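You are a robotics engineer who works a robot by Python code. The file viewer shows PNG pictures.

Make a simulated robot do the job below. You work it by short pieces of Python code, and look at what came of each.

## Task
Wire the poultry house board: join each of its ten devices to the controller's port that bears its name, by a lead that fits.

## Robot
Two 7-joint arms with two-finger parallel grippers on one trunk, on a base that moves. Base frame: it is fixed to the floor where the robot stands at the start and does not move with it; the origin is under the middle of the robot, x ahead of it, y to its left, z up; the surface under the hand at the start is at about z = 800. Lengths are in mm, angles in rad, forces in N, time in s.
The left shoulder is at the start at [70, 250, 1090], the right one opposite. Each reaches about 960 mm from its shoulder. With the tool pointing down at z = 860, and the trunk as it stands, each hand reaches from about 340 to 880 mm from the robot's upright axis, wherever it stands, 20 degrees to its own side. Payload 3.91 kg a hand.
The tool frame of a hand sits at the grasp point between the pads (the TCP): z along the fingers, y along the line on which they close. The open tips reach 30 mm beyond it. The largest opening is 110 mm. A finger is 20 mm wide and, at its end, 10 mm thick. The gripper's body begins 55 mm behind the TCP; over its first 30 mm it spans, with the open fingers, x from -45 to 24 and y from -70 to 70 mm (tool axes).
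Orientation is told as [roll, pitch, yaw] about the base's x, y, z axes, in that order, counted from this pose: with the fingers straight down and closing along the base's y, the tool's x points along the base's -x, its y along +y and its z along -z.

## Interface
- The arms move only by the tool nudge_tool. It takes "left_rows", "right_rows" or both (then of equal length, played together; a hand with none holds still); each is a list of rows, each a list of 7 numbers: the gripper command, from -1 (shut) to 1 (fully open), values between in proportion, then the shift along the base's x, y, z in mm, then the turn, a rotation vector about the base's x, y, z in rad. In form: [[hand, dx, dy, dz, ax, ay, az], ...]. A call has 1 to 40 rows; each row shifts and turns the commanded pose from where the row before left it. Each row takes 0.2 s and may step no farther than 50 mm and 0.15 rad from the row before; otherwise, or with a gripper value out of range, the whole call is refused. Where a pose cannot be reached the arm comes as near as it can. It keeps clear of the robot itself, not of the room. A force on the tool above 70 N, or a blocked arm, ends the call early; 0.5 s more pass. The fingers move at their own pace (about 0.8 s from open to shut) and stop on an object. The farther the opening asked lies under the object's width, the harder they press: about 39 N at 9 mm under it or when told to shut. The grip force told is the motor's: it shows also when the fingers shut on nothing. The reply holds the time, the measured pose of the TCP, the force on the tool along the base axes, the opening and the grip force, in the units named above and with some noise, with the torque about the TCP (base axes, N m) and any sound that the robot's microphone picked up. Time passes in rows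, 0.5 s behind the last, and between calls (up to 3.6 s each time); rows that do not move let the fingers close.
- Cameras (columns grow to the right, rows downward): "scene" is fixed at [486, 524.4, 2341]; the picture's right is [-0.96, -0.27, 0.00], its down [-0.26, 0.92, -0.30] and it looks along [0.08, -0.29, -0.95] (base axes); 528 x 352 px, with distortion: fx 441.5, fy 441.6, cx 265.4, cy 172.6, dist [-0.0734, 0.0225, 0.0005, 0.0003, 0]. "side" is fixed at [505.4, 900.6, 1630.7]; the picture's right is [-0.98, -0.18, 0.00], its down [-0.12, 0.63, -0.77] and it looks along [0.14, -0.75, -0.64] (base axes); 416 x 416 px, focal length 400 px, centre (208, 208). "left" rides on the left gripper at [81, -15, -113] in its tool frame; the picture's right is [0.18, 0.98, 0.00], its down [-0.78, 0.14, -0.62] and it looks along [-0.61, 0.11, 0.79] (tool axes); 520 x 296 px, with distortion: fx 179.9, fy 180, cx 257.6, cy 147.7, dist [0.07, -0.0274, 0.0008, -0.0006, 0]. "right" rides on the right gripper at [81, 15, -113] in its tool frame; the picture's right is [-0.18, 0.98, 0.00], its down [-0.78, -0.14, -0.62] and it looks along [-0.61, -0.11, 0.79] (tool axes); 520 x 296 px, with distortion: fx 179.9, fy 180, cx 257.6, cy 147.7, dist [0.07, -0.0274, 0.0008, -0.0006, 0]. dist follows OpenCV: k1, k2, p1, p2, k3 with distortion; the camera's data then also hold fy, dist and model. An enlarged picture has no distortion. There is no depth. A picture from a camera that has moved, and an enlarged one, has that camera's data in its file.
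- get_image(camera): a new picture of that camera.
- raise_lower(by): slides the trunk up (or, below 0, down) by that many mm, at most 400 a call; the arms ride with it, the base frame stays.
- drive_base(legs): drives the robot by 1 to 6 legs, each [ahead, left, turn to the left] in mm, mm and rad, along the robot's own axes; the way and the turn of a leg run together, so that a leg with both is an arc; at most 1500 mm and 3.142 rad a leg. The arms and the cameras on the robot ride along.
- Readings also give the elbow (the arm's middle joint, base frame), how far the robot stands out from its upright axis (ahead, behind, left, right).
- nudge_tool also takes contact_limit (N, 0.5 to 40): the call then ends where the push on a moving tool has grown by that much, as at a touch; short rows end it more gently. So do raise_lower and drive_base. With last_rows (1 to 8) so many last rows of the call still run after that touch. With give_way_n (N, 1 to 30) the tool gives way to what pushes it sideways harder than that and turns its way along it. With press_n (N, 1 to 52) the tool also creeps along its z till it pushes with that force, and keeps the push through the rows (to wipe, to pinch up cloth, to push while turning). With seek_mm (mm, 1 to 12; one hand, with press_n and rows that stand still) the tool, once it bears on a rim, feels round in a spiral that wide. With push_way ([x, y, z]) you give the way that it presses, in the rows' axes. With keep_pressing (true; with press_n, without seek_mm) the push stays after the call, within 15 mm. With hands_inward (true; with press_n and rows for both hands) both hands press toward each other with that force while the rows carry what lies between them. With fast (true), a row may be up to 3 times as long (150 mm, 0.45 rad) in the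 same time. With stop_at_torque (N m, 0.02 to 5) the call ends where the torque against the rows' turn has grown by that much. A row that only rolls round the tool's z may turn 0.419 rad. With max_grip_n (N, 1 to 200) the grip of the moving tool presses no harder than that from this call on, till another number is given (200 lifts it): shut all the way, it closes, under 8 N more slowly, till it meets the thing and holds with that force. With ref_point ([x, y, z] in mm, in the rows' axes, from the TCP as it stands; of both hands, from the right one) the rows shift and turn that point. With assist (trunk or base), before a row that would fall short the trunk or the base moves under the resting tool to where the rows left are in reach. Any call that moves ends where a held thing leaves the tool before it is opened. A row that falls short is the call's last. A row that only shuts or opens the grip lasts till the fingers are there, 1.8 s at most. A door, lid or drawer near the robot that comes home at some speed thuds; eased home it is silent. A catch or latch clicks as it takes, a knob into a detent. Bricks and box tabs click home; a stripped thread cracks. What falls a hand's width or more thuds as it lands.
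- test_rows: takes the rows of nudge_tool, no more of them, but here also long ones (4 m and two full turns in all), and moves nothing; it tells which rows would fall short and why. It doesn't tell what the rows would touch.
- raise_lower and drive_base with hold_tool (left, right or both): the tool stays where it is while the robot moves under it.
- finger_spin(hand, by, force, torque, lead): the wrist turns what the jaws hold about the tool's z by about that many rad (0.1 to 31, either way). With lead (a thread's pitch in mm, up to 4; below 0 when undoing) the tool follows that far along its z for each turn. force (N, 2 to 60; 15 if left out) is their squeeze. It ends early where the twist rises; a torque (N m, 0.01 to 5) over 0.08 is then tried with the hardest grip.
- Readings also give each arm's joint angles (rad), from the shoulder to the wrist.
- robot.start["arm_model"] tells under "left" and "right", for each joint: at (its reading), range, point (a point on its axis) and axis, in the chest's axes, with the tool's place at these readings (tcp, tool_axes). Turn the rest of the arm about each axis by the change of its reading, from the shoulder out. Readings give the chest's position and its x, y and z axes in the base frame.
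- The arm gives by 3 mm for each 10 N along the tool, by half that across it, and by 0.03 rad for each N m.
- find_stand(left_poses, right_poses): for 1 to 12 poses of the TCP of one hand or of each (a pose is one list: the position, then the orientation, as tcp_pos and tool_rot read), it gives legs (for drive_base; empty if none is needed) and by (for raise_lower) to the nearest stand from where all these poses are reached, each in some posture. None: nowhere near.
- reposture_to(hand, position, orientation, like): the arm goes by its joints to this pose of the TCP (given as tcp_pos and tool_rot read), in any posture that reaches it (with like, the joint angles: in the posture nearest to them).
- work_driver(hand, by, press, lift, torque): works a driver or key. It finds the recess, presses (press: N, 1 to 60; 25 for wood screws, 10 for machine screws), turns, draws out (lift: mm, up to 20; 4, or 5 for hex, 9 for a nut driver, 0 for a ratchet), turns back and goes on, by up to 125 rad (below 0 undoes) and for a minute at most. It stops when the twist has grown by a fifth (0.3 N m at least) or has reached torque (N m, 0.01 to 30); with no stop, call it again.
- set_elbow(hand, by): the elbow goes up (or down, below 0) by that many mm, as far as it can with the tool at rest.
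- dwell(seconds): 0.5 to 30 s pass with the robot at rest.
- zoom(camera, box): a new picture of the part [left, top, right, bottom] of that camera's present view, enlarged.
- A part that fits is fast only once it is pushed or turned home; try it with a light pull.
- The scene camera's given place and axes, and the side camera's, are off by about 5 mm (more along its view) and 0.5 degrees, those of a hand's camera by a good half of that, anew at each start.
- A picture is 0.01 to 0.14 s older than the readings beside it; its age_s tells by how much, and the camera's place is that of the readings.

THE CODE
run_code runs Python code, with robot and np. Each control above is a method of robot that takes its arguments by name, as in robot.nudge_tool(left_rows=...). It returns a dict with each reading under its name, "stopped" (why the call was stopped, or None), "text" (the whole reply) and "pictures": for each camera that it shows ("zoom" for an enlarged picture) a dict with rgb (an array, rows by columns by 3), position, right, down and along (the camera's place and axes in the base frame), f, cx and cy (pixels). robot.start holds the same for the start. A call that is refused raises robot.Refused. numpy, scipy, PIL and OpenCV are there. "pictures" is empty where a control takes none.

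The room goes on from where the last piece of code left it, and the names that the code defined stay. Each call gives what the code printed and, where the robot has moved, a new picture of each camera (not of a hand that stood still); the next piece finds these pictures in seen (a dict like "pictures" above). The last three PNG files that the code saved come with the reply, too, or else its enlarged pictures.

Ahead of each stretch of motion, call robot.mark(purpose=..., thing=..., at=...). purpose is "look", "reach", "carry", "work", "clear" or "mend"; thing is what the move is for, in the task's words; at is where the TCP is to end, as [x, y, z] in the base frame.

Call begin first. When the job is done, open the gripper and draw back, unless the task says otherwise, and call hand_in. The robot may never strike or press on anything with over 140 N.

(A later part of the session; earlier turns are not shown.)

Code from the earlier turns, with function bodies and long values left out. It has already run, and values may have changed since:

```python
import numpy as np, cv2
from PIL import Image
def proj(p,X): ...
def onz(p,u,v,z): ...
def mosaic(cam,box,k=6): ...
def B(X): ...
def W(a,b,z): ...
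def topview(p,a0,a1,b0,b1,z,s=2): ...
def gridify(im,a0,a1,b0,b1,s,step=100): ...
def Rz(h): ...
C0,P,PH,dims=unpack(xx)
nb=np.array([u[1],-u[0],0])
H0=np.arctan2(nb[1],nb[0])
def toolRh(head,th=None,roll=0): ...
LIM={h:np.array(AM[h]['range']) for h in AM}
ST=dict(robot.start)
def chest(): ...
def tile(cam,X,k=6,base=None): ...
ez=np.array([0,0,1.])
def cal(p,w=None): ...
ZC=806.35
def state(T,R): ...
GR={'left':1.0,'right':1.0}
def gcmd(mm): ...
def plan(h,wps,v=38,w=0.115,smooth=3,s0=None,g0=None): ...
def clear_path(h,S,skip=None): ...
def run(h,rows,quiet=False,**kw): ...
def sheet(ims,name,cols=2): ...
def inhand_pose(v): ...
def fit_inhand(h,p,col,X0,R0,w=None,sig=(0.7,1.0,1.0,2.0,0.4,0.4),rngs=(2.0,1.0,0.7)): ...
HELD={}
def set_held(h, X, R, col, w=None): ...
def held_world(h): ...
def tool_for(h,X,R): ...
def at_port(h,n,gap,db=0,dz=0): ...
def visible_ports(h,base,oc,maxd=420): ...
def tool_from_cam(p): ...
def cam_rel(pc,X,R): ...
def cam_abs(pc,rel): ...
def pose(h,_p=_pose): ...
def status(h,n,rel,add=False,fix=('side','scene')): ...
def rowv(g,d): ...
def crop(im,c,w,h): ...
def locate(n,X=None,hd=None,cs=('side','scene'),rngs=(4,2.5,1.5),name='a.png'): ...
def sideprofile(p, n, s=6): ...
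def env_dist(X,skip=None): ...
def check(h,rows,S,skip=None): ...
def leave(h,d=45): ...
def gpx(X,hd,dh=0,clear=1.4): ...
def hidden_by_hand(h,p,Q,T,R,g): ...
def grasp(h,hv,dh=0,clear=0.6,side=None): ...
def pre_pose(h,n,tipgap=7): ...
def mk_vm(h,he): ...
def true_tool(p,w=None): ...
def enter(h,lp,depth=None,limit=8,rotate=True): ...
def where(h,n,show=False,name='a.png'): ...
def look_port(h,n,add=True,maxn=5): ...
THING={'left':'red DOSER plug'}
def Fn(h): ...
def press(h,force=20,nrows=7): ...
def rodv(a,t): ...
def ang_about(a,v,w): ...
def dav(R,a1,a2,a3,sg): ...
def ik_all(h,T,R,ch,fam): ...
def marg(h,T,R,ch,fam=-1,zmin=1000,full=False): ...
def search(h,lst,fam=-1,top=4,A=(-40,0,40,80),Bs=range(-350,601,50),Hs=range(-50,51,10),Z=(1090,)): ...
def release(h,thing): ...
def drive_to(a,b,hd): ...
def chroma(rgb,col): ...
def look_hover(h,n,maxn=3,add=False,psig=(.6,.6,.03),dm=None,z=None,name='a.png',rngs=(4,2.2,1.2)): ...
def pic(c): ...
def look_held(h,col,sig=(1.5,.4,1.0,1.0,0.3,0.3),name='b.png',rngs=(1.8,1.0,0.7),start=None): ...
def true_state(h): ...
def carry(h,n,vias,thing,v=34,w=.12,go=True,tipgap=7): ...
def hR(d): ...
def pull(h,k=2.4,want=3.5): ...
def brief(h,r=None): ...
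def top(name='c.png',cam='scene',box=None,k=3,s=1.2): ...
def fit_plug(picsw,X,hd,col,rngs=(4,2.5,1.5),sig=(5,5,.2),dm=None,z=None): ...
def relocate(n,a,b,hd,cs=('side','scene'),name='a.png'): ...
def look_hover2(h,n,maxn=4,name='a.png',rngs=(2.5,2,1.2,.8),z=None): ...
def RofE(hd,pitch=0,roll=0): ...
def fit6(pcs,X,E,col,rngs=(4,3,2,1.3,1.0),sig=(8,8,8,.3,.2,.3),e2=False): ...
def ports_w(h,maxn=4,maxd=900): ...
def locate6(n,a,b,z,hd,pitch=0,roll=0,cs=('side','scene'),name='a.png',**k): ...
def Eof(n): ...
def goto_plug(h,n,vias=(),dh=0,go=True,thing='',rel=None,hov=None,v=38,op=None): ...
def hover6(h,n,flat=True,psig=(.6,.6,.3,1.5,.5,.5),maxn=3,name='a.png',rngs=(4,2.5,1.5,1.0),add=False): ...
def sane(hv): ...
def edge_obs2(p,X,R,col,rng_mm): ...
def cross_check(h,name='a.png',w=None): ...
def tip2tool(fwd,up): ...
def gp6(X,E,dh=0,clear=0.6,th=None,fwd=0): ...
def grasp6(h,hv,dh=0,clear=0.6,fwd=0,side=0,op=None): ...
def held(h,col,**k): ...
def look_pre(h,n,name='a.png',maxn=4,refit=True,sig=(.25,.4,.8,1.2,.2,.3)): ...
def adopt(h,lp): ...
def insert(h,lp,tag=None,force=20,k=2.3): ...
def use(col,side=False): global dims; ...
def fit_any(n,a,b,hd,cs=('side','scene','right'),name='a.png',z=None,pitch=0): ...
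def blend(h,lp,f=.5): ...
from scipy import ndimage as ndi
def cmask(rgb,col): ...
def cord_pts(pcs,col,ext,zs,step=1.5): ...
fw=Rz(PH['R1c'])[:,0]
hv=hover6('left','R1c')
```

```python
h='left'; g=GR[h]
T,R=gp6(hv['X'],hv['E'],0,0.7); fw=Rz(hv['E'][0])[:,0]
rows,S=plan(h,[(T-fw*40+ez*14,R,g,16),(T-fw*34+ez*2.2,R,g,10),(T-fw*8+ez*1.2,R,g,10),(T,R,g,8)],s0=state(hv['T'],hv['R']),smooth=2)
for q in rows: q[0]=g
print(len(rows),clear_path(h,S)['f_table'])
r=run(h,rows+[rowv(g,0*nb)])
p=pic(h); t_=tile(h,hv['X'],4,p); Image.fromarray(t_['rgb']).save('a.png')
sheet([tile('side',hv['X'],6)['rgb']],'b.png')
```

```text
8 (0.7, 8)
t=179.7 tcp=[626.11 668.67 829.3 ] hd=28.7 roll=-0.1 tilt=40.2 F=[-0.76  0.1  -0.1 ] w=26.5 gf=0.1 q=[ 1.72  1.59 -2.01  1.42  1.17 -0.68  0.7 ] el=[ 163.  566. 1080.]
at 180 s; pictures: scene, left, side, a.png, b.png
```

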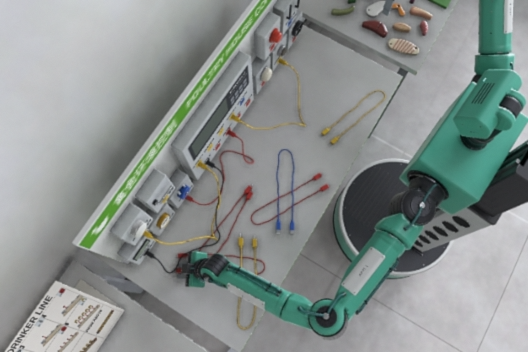

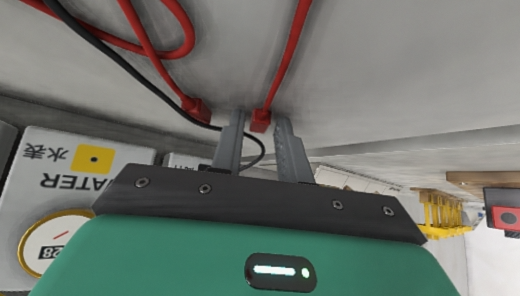

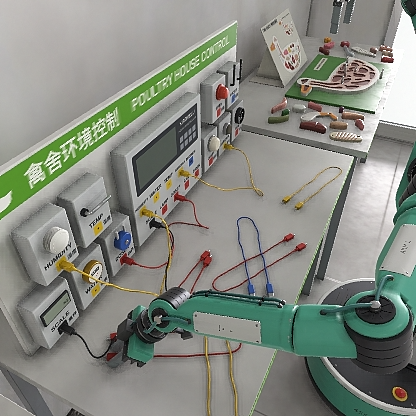

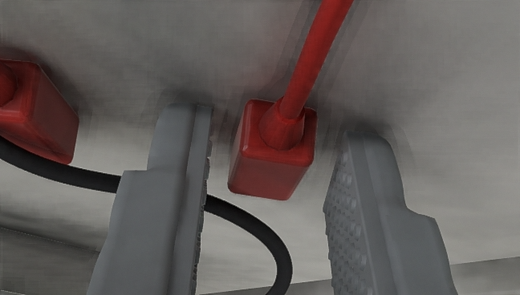

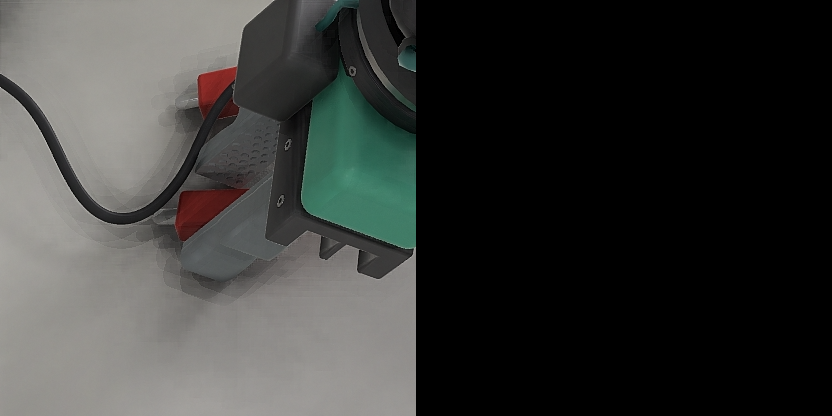

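```python
run(h,[rowv(-1,0*nb)]); held(h,'r')
T,R=pose(h); lf=np.cross(ez,fw)
wps=[(T-fw*12+lf*2+ez*4,R,-1,10),(T-fw*32+lf*14+ez*16,R,-1,16),(W(600,720,930),hR(30),-1,26),(W(630,740,1130),hR(25),-1,28)]
rows,S=plan(h,wps,s0=true_state(h),smooth=2); check(h,rows,S)
```

```text
t=180.3 tcp=[626.05 668.86 829.3 ] hd=28.7 roll=-0.1 tilt=40.2 F=[-0.52 -0.36  2.1 ] w=13.8 gf=39.3 q=[ 1.72  1.59 -2.01  1.41  1.17 -0.68  0.69] el=[ 163.  566. 1080.]
inhand n 45 rms 0.85 v [-0.05  0.15  0.84  0.11  0.06 -0.04] tool [ 1.    0.77 27.65] rot vs nominal [0.04 0.23 0.27]
held: rel [  2.47 -22.05 154.7 ] plug centre from fingertip centre (fwd,side,up) [-2.05  0.15 -0.06] rot [-0.04  0.11  0.06] tilt 40.11 z-ZC 1.76
16 rows; every row is in reach | f_table=1.4@0 b_table=23.1@0 | {'q': array([ 2.08,  1.44, -1.59,  1.03,  1.31, -1.32,  0.08]), 'margin': np.float64(0.55), 'elbow_min': 1074, 'err': np.float64(0.0), 'elbow': array([ 210.,  554., 1121.])}
at 180 s; pictures: scene, left, side, b.png
```

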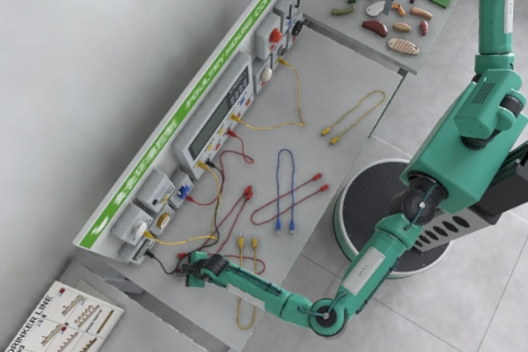

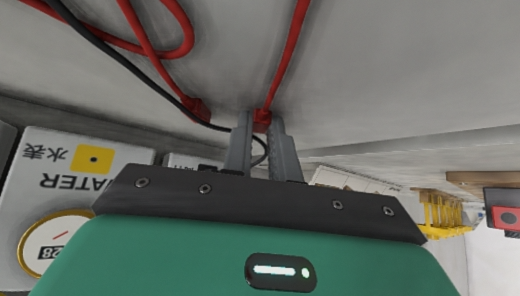

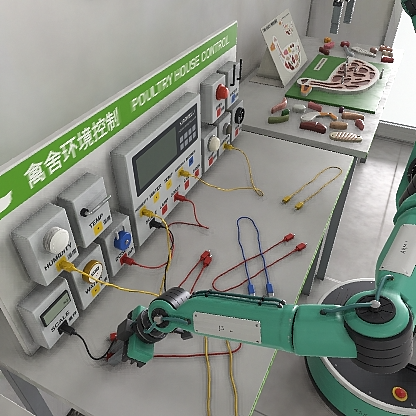

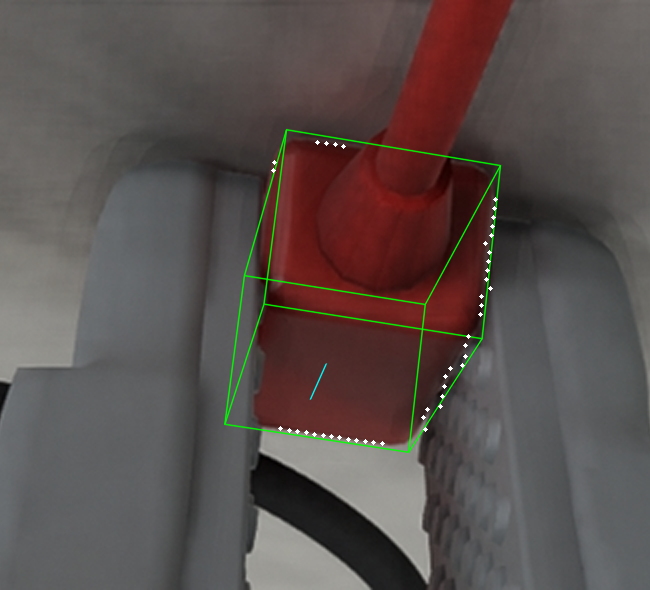

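```python
THING[h]='red lead for the lamp'
robot.mark(purpose='carry',thing=THING[h],at=W(630,740,1130).tolist()); run(h,rows)
def views(ext=(300,800,200,820),s=1.6):
    ps=mosaic('scene',[130,100,340,345],4)
    Image.fromarray(gridify(topview(cal(ps),*ext,804,s),*ext,s)).save('c.png')
    m=mosaic('side',[40,170,300,416],4); Image.fromarray(m['rgb']).save('b.png')
views()
```

```text
t=183.9 tcp=[ 630.06  738.83 1129.1 ] hd=25.0 roll=-0.1 tilt=40.2 F=[ 0.12  0.66 -0.7 ] w=13.8 gf=39.1 q=[ 2.12  1.46 -1.64  1.05  1.32 -1.31  0.09] el=[ 204.  553. 1122.]
at 184 s; pictures: scene, left, side, c.png, b.png
```

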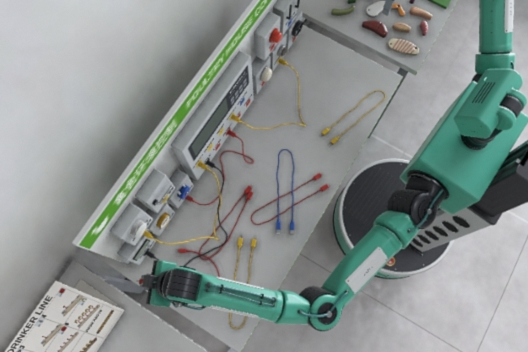

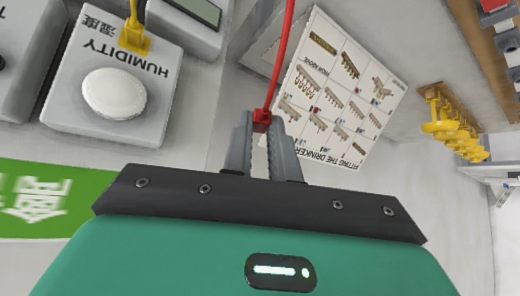

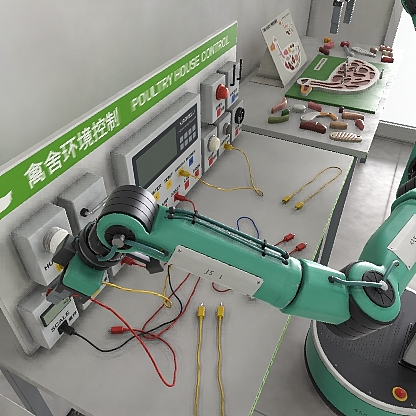

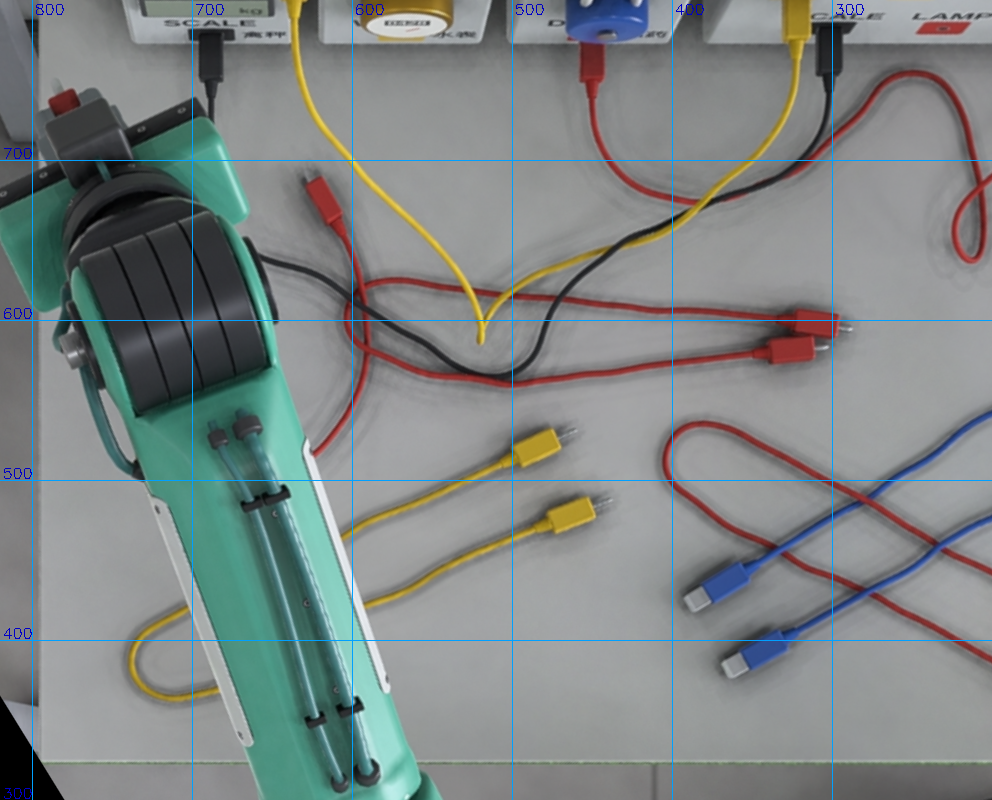

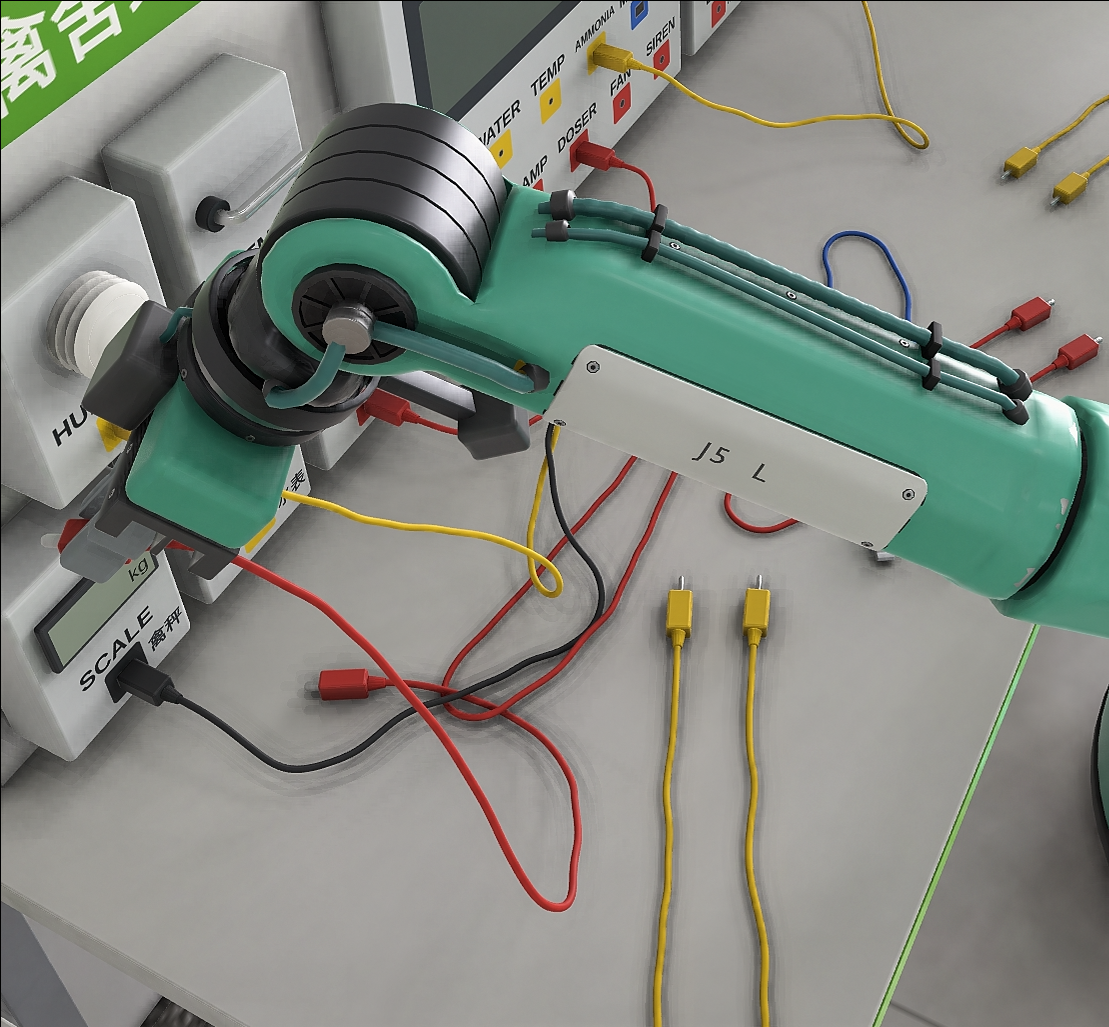

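```python
wps=[(W(530,640,1200),hR(20),-1,30),(W(460,560,1290),hR(12),-1,20)]
rows,S=plan(h,wps,smooth=2); check(h,rows,S)
robot.mark(purpose='carry',thing=THING[h],at=W(460,560,1290).tolist()); run(h,rows); views()
```

```text
14 rows; every row is in reach |  | {'q': array([ 2.42,  1.56, -1.35,  1.64,  1.38, -1.97,  0.25]), 'margin': np.float64(0.04), 'elbow_min': 1091, 'err': np.float64(0.0), 'elbow': array([ 163.,  565., 1112.])}
t=187.5 tcp=[ 460.57  560.23 1290.2 ] hd=12.1 roll=0.1 tilt=40.1 F=[0.  0.  0.4] w=13.8 gf=38.9 q=[ 2.33  1.56 -1.25  1.64  1.38 -1.98  0.25] el=[ 161.  563. 1111.]
at 188 s; pictures: scene, left, side, c.png, b.png
```

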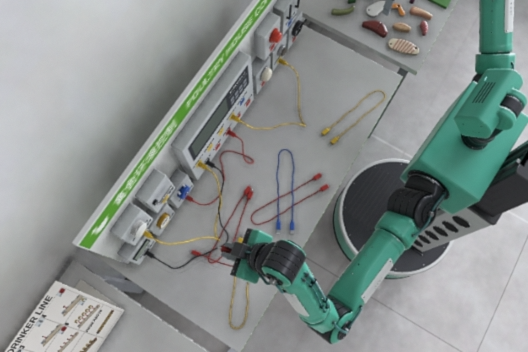

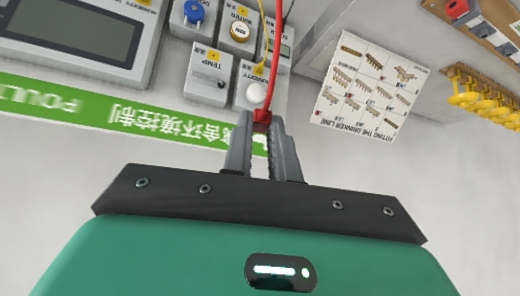

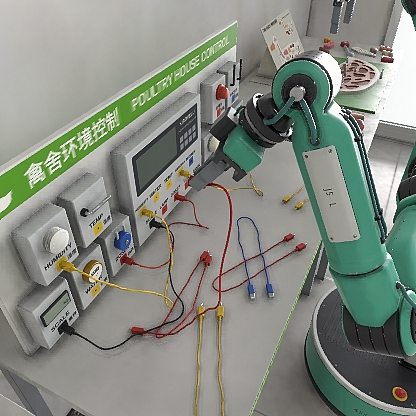

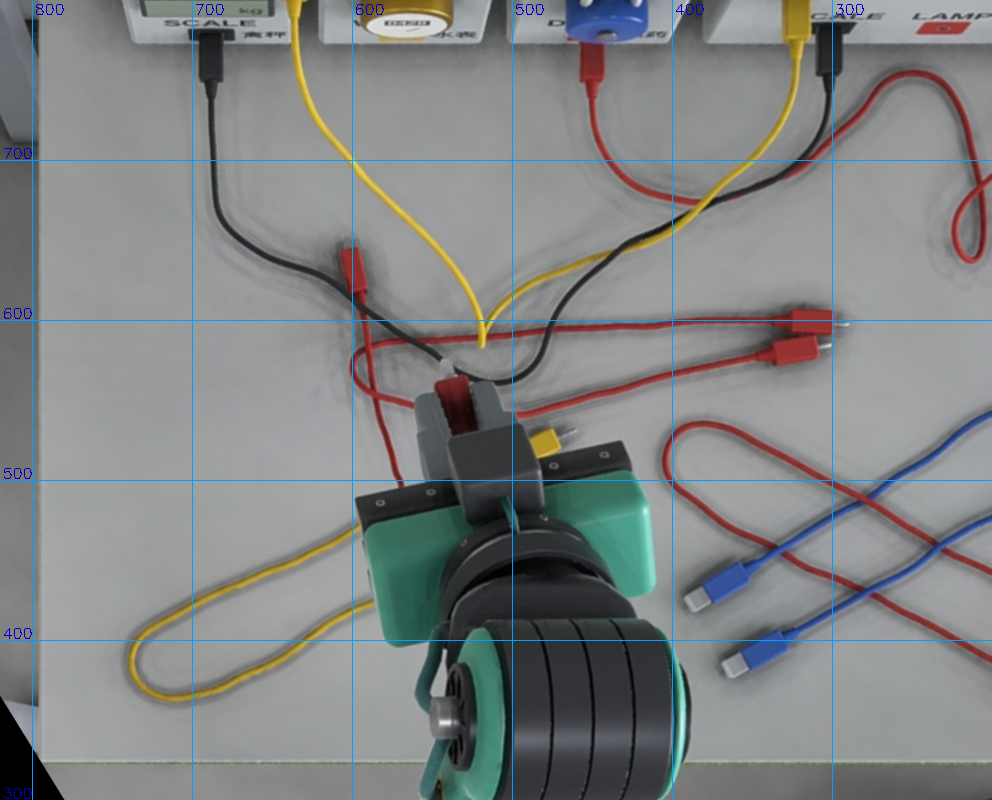

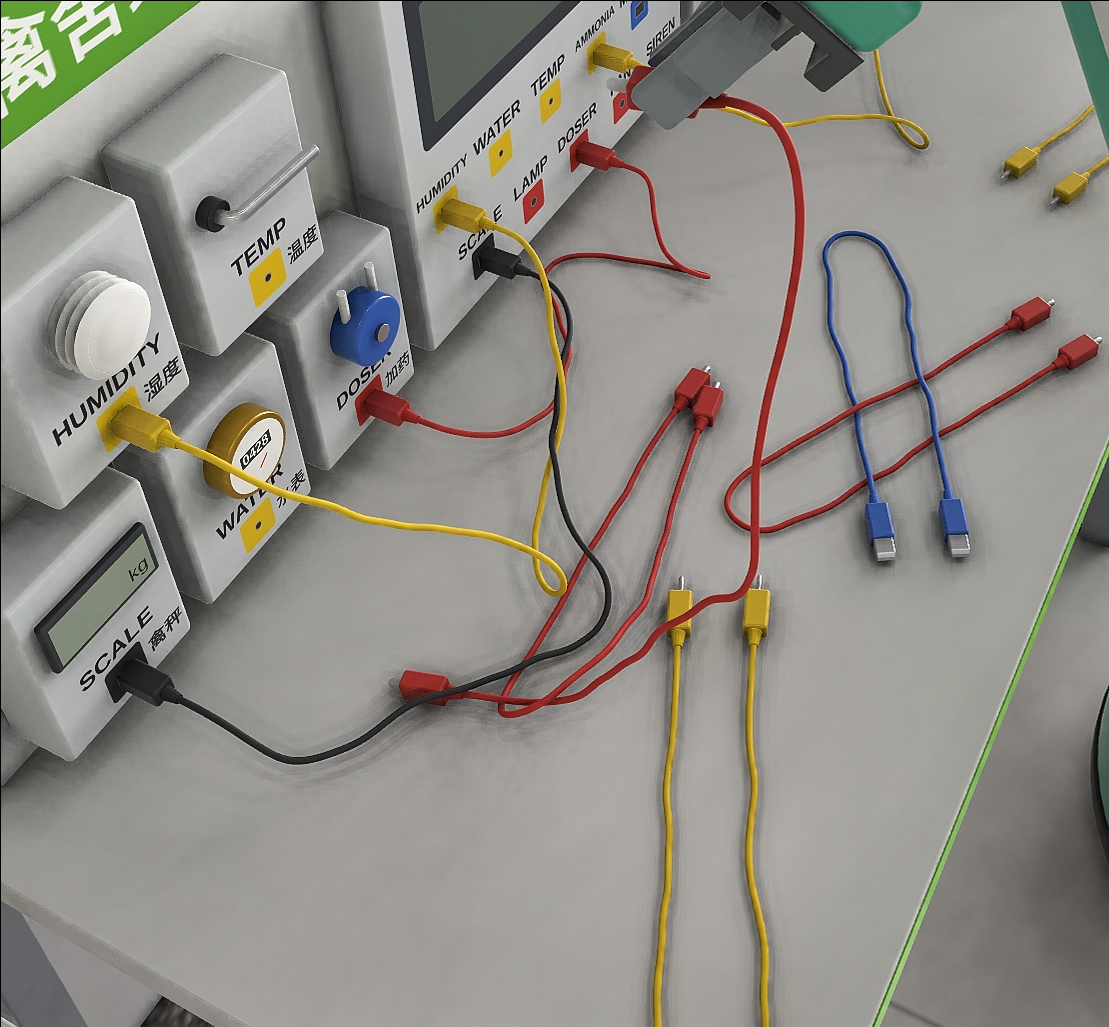

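```python
def hT(d,t): return toolRh(H0+np.radians(d),np.radians(t))
wps=[(W(475,545,1400),hT(12,68),-1,14)]
rows,S=plan(h,wps,smooth=2); check(h,rows,S)
robot.mark(purpose='carry',thing=THING[h],at=wps[-1][0].tolist()); run(h,rows); views()
```

```text
9 rows; every row is in reach |  | {'q': array([ 2.38,  1.5 , -1.19,  1.67,  1.26, -1.65,  0.27]), 'margin': np.float64(0.04), 'elbow_min': 1112, 'err': np.float64(0.0), 'elbow': array([ 175.,  562., 1128.])}
t=190.0 tcp=[ 474.44  545.46 1399.8 ] hd=12.1 roll=0.1 tilt=68.2 F=[-0.65 -0.29  0.6 ] w=13.8 gf=39.0 q=[ 2.34  1.51 -1.13  1.68  1.26 -1.66  0.26] el=[ 176.  560. 1128.]
at 191 s; pictures: scene, left, side, c.png, b.png
```

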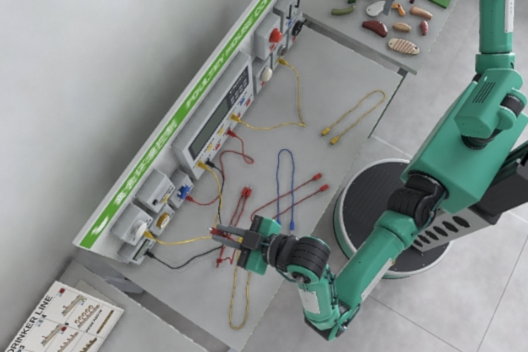

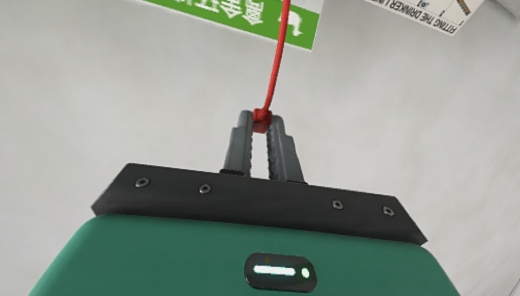

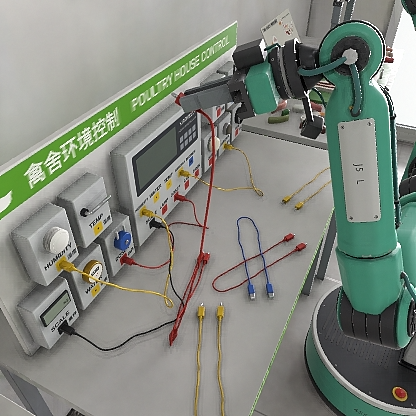

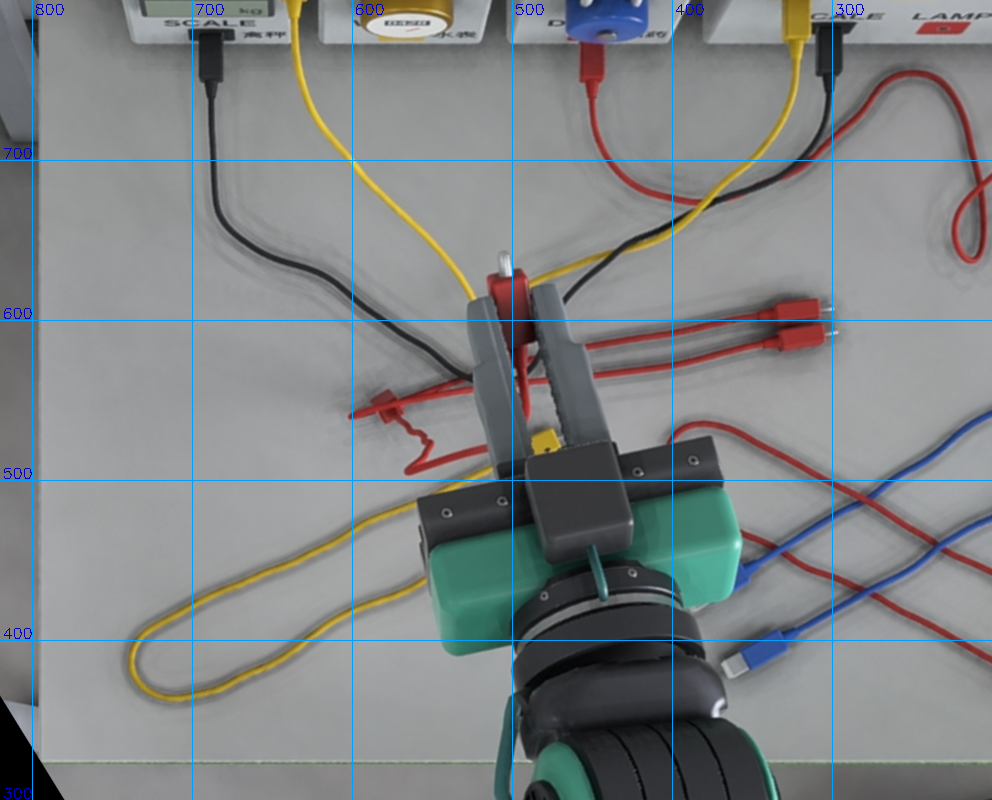

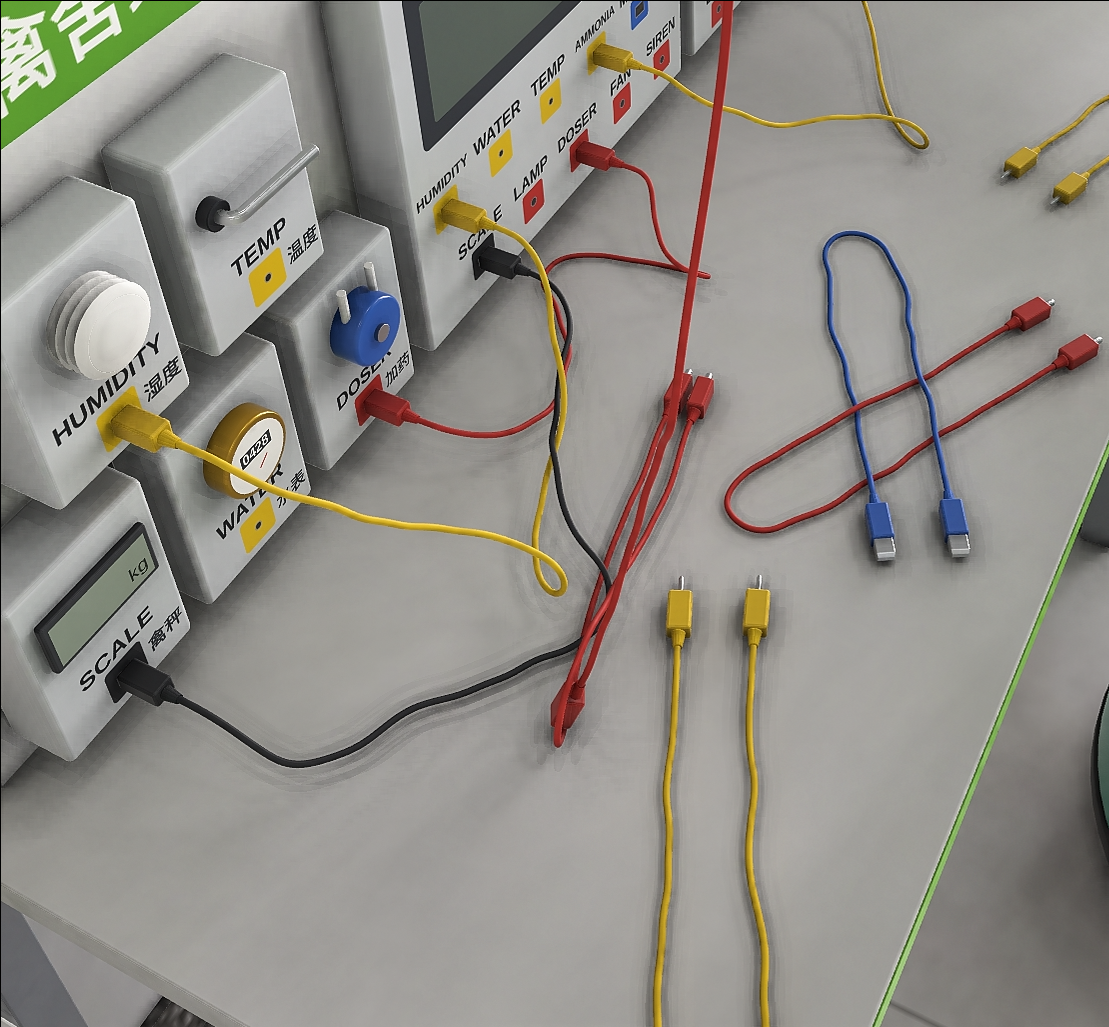

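```python
X=W(548,570,825)
ims=[]
for c,k in(('scene',6),('side',6),('right',6)):
    t_=tile(c,X,k); q=proj(cal(t_),X); im=t_['rgb']; 
    ims.append(cv2.resize(im,None,fx=2,fy=2,interpolation=cv2.INTER_CUBIC)); ims[-1]=crop(ims[-1],q*2,620,620)
sheet(ims,'a.png',3)
```

```text
at 191 s; pictures: a.png
```

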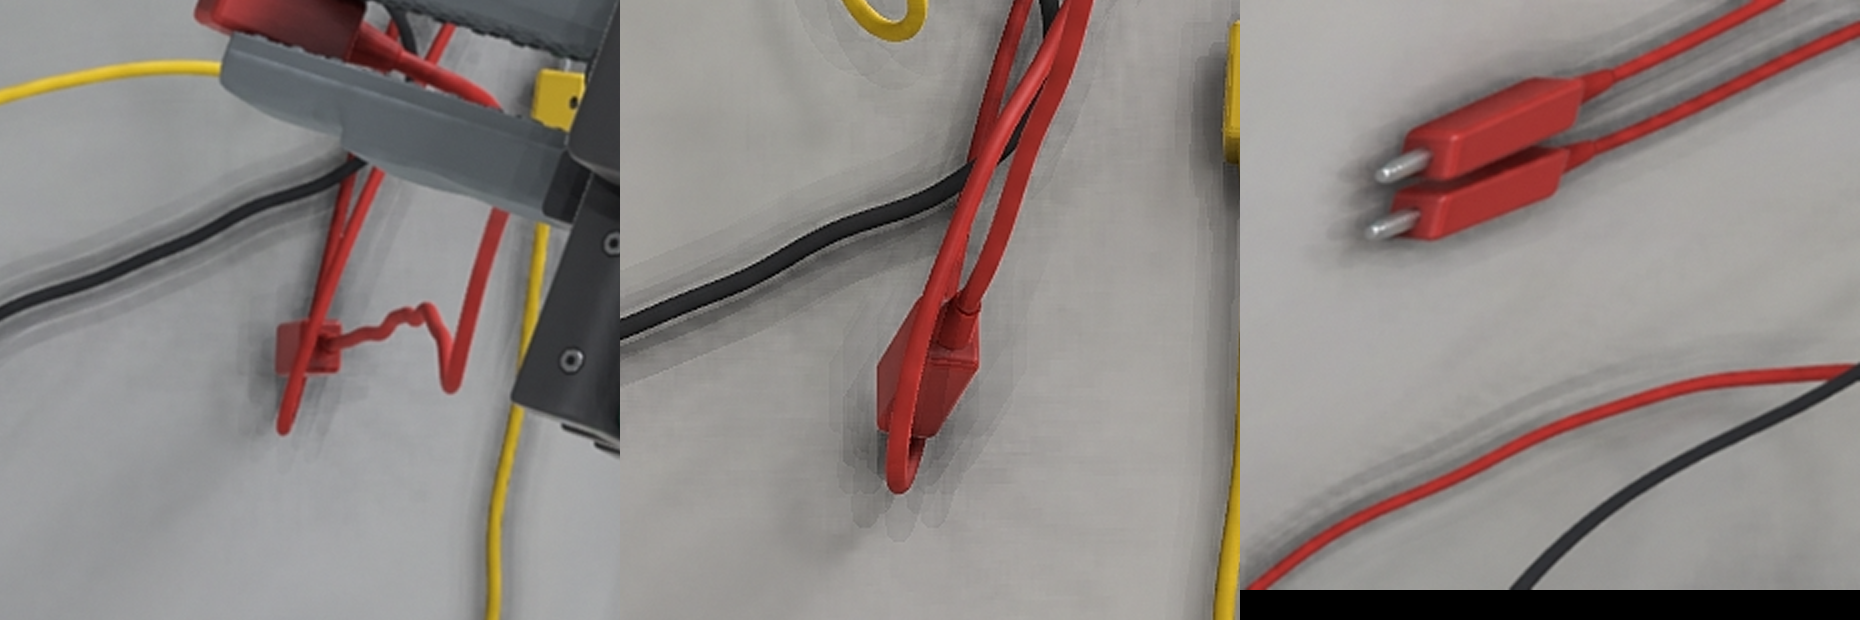

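```python
wps=[(W(420,560,1450),hT(14,75),-1,14)]
rows,S=plan(h,wps,smooth=2); check(h,rows,S)
robot.mark(purpose='carry',thing=THING[h],at=wps[-1][0].tolist()); run(h,rows); views()
```

```text
7 rows; every row is in reach |  | {'q': array([ 2.43,  1.48, -1.05,  1.65,  1.2 , -1.71,  0.21]), 'margin': np.float64(0.3), 'elbow_min': 1126, 'err': np.float64(0.0), 'elbow': array([ 177.,  561., 1137.])}
t=193.8 tcp=[ 421.21  559.32 1449.7 ] hd=13.9 roll=0.2 tilt=74.5 F=[-1.15  1.13 -0.3 ] w=13.8 gf=38.3 q=[ 2.41  1.48 -1.03  1.65  1.2  -1.72  0.21] el=[ 179.  561. 1138.]
at 198 s; pictures: scene, left, side, c.png, b.png
```

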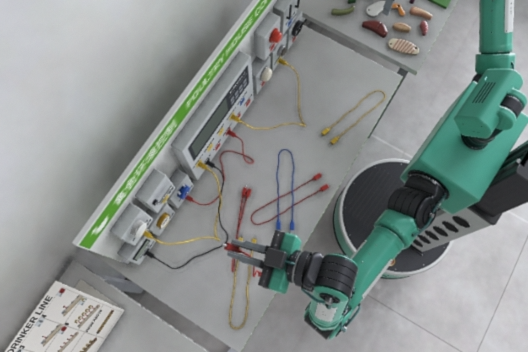

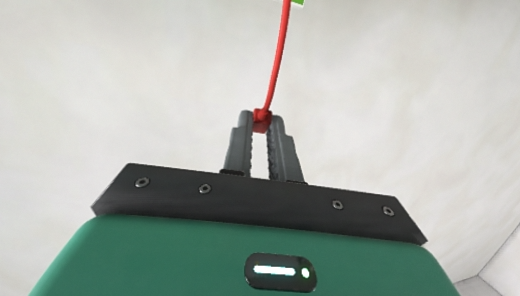

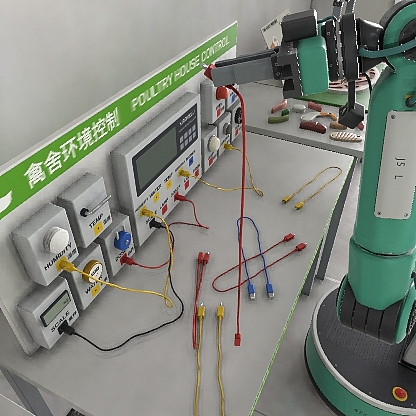

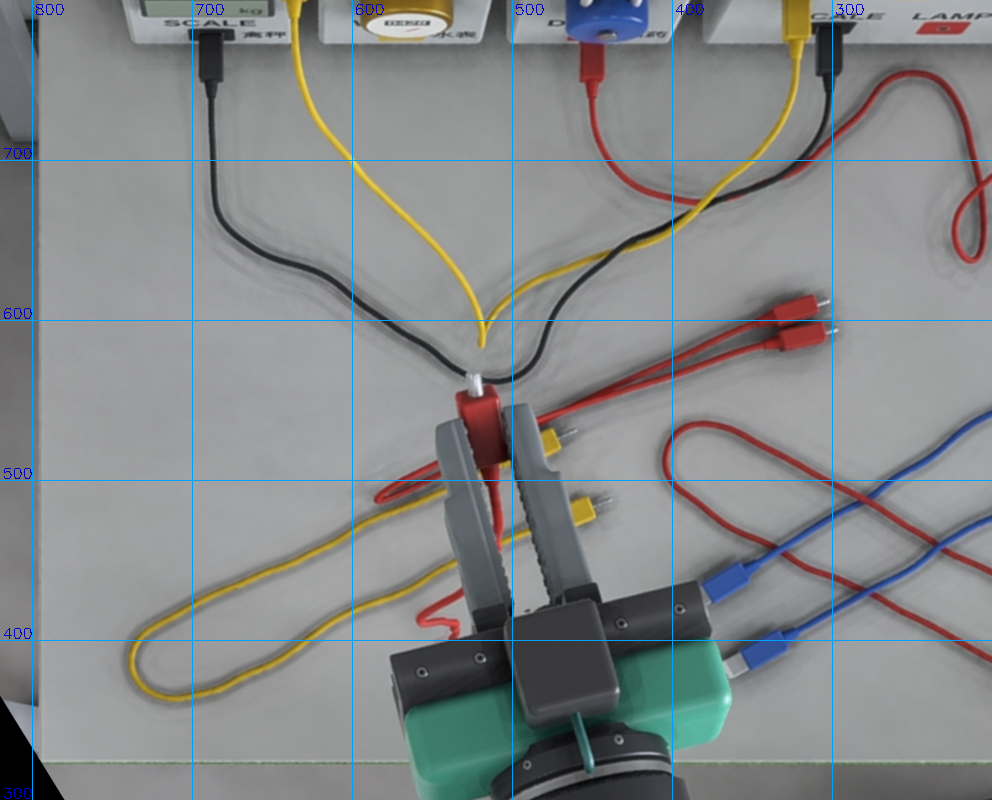

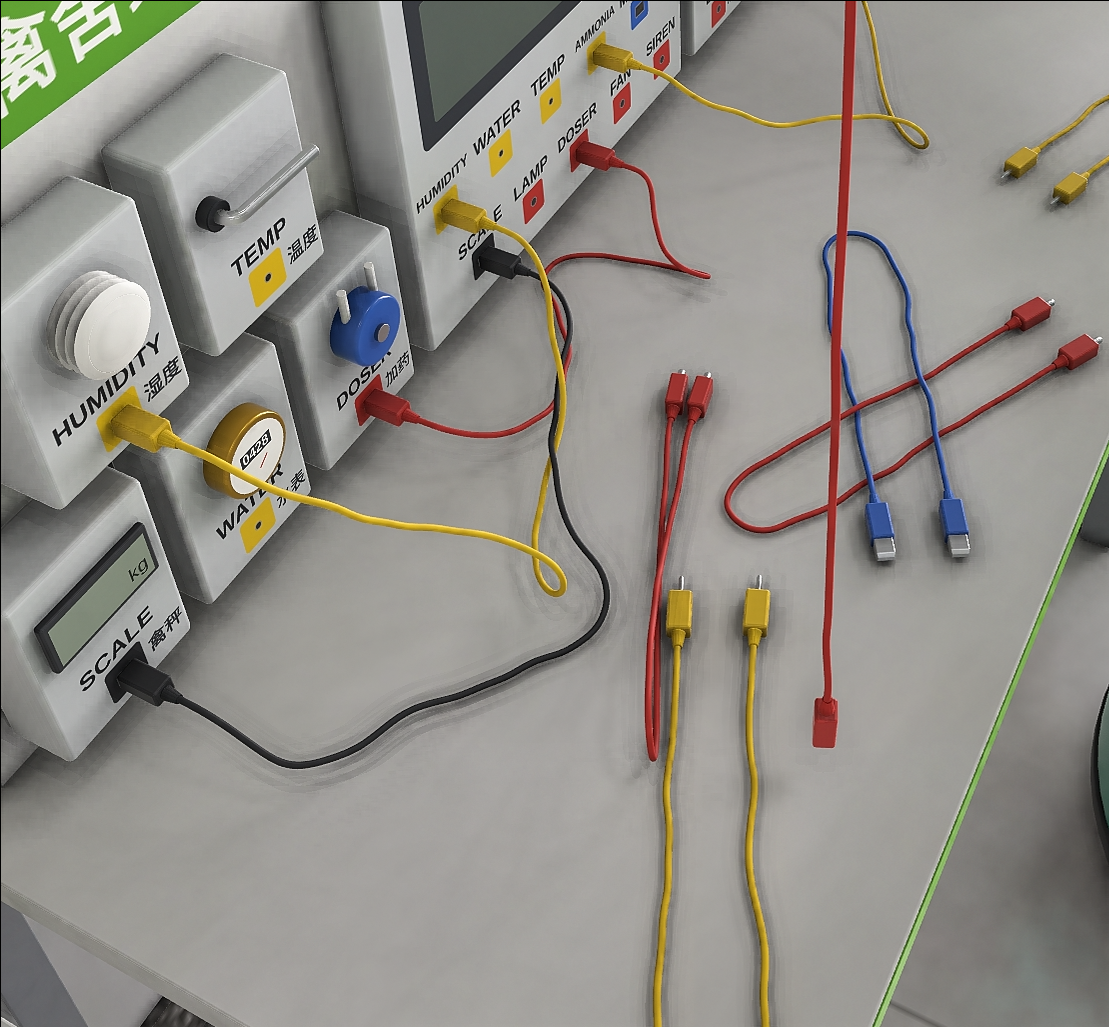

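```python
use('r')
hds=list(range(-120,181,20)); print('      ',hds)
for (a,b) in[(540,665),(540,720),(385,520),(590,215),(660,30),(370,250),(660,560)]:
    print((a,b),[round(marg('left',*gp6(W(a,b,ZC),[H0+np.radians(d),0,0]),chest()),2) for d in hds])
ts=tile('side',W(395,555,860),6); tr=robot.get_image(camera='right')['pictures']['right']
sheet([ts['rgb'],cv2.resize(tr['rgb'],None,fx=2,fy=2)],'a.png',2)
mk_=cmask(ts['rgb'],'r')>.5; dt=ndi.distance_transform_edt(mk_); yy,xx=np.where(dt>dt.max()*.8); print(xx.mean(),yy.mean())
for z in (840,850,860,870,880): print(z,B(onz(cal(ts),[xx.mean(),yy.mean()],z)))
T,R=pose(h); print(B(T+R@HELD[h]['x']))
```

```text
[-120, -100, -80, -60, -40, -20, 0, 20, 40, 60, 80, 100, 120, 140, 160, 180]
(540, 665) [-1, -1, np.float64(0.04), np.float64(0.45), np.float64(0.46), np.float64(0.54), np.float64(0.59), np.float64(0.64), np.float64(0.63), np.float64(0.63), np.float64(0.59), np.float64(0.6), np.float64(0.57), np.float64(0.49), np.float64(0.41), np.float64(-0.03)]
(540, 720) [-1, -1, -1, -1, np.float64(0.42), np.float64(0.53), np.float64(0.61), np.float64(0.63), np.float64(0.64), np.float64(0.63), np.float64(0.62), np.float64(0.61), np.float64(0.53), np.float64(0.48), np.float64(-0.0), -1]
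(385, 520) [np.float64(0.39), np.float64(0.24), np.float64(0.21), np.float64(0.26), np.float64(0.23), np.float64(0.25), np.float64(0.34), np.float64(0.23), np.float64(0.16), np.float64(0.15), np.float64(0.21), np.float64(0.32), np.float64(0.38), np.float64(0.4), np.float64(0.46), np.float64(0.55)]
(590, 215) [np.float64(0.56), np.float64(0.58), np.float64(0.54), np.float64(0.55), np.float64(0.41), np.float64(0.3), np.float64(0.25), np.float64(0.27), np.float64(0.35), np.float64(0.34), np.float64(0.29), np.float64(0.12), np.float64(-0.01), np.float64(0.06), np.float64(0.19), np.float64(0.29)]
(660, 30) [np.float64(0.53), np.float64(0.58), np.float64(0.6), np.float64(0.62), np.float64(0.56), np.float64(0.51), np.float64(0.52), np.float64(0.56), np.float64(0.45), np.float64(0.41), np.float64(0.33), np.float64(0.19), np.float64(0.06), np.float64(-0.0), np.float64(0.15), np.float64(0.26)]
(370, 250) [np.float64(0.38), np.float64(0.29), np.float64(0.19), np.float64(0.07), -1, -1, -1, -1, -1, -1, -1, np.float64(0.08), np.float64(0.22), np.float64(0.27), np.float64(0.28), np.float64(0.33)]
(660, 560) [-1, -1, np.float64(0.14), np.float64(0.47), np.float64(0.52), np.float64(0.57), np.float64(0.63), np.float64(0.57), np.float64(0.57), np.float64(0.59), np.float64(0.56), np.float64(0.46), np.float64(0.49), np.float64(0.37), -1, -1]
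216.46153846153845 189.5909090909091
Traceback (most recent call last):
  File "code107", line 9, in <module>
    for z in (840,850,860,870,880): print(z,B(onz(cal(ts),[xx.mean(),yy.mean()],z)))
                                              ~~~^^^^^^^^^^^^^^^^^^^^^^^^^^^^^^^^^
TypeError: onz() missing 1 required positional argument: 'z'
at 198 s; pictures: none, as the robot has not moved
```

```python
for z in (840,850,860,870,880,890): print(z,B(onz(cal(ts),xx.mean(),yy.mean(),z)))
T,R=pose(h); print(B(T+R@HELD[h]['x']))
print(dt.max(), ts['f'], 'dist if half-width 7.2/6.1:',ts['f']*7.2/dt.max(),ts['f']*6.1/dt.max(),[np.linalg.norm(onz(cal(ts),xx.mean(),yy.mean(),z)-ts['position']) for z in (840,890)])
sc=tile('scene',W(395,555,860),6)
sheet([ts['rgb'],sc['rgb']],'a.png',2)
```

```text
840 [403.86 534.11 840.  ]
850 [401.79 540.02 850.  ]
860 [399.72 545.94 860.  ]
870 [397.65 551.86 870.  ]
880 [395.58 557.77 880.  ]
890 [393.51 563.69 890.  ]
[ 447.63  566.02 1440.49]
19.0 2397.3 dist if half-width 7.2/6.1: 908.4505263157895 769.6594736842105 [np.float64(934.5980241830371), np.float64(875.5854534946835)]
at 198 s; pictures: a.png
```

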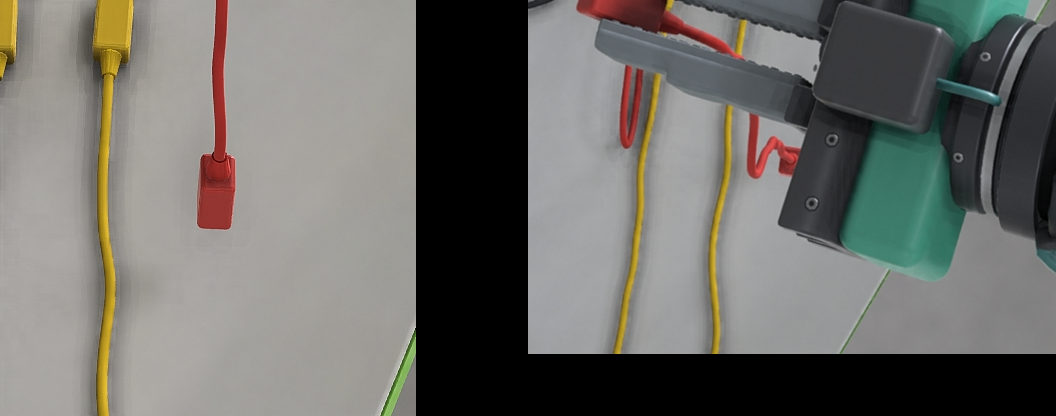

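```python
T,R=pose(h); T1=W(560,715,1448)
rows1,S1=plan(h,[(T1,hT(14,75),-1,np.linalg.norm(T1-T)/7.99)],smooth=1); print(len(rows1))
Tp,Rp=pre_pose(h,'cLAMP',7)
wps=[(W(560,690,1412),hT(12,73),-1,16),(W(560,520,1340),hT(8,62),-1,30),(W(570,360,1170),hT(3,46),-1,34),(W(610,260,970),hR(0),-1,34),(Tp-nb*28+ez*4,Rp,-1,30),(Tp,Rp,-1,14)]
s1=S1[-1][:6].copy(); s1[:3]+=true_state(h)[:3]-T
rows2,S2=plan(h,wps,s0=s1,g0=-1)
rows=rows1+rows2; S=np.vstack([S1,S2]); c=check(h,rows,S)
```

```text
8
39 rows; every row is in reach | f_table=58.4@40 f_face=20.5@40 f_plugged=42.5@40 b_face=38.3@40 b_plugged=43.0@40 | {'q': array([ 1.53,  1.14, -1.68,  1.84,  0.93, -1.01,  1.03]), 'margin': np.float64(0.29), 'elbow_min': 1081, 'err': np.float64(0.0), 'elbow': array([ 330.,  501., 1081.])}
at 198 s; pictures: scene, side
```

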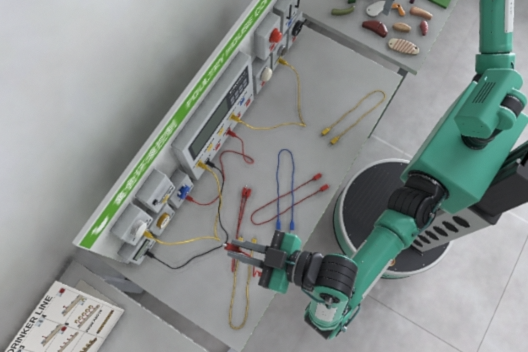

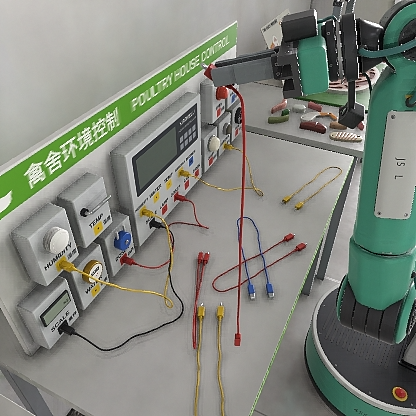

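```python
robot.mark(purpose='carry',thing=THING[h],at=at_port(h,'cLAMP',0)[0].tolist()); run(h,rows)
lp=look_pre(h,'cLAMP'); views()
```

```text
t=206.3 tcp=[716.4  247.92 890.3 ] hd=0.1 roll=-0.2 tilt=40.4 F=[-0.26  0.55  0.7 ] w=13.8 gf=38.9 q=[ 1.59  1.15 -1.74  1.86  0.93 -0.99  1.05] el=[ 327.  501. 1091.]
view [ 0.83 -0.65  0.11] [ 0.83  1.12 -1.5 ] [('cFAN', 28), ('cMODEM', 21), ('cSIREN', 28)] 1.19
inhand n 46 rms 0.85 v [-0.09 -0.01  0.27 -0.67 -0.01 -0.15] tool [ 0.91 -1.39 30.5 ] rot vs nominal [-0.27 -0.53  0.06]
tip-port: table fit [-5.92  0.    1.81] refit [-6.01 -0.01  2.36] rot [-0.29 -0.25  0.16] [-0.44 -0.93  0.15]
at 206 s; pictures: scene, left, side, a.png, c.png, b.png
```

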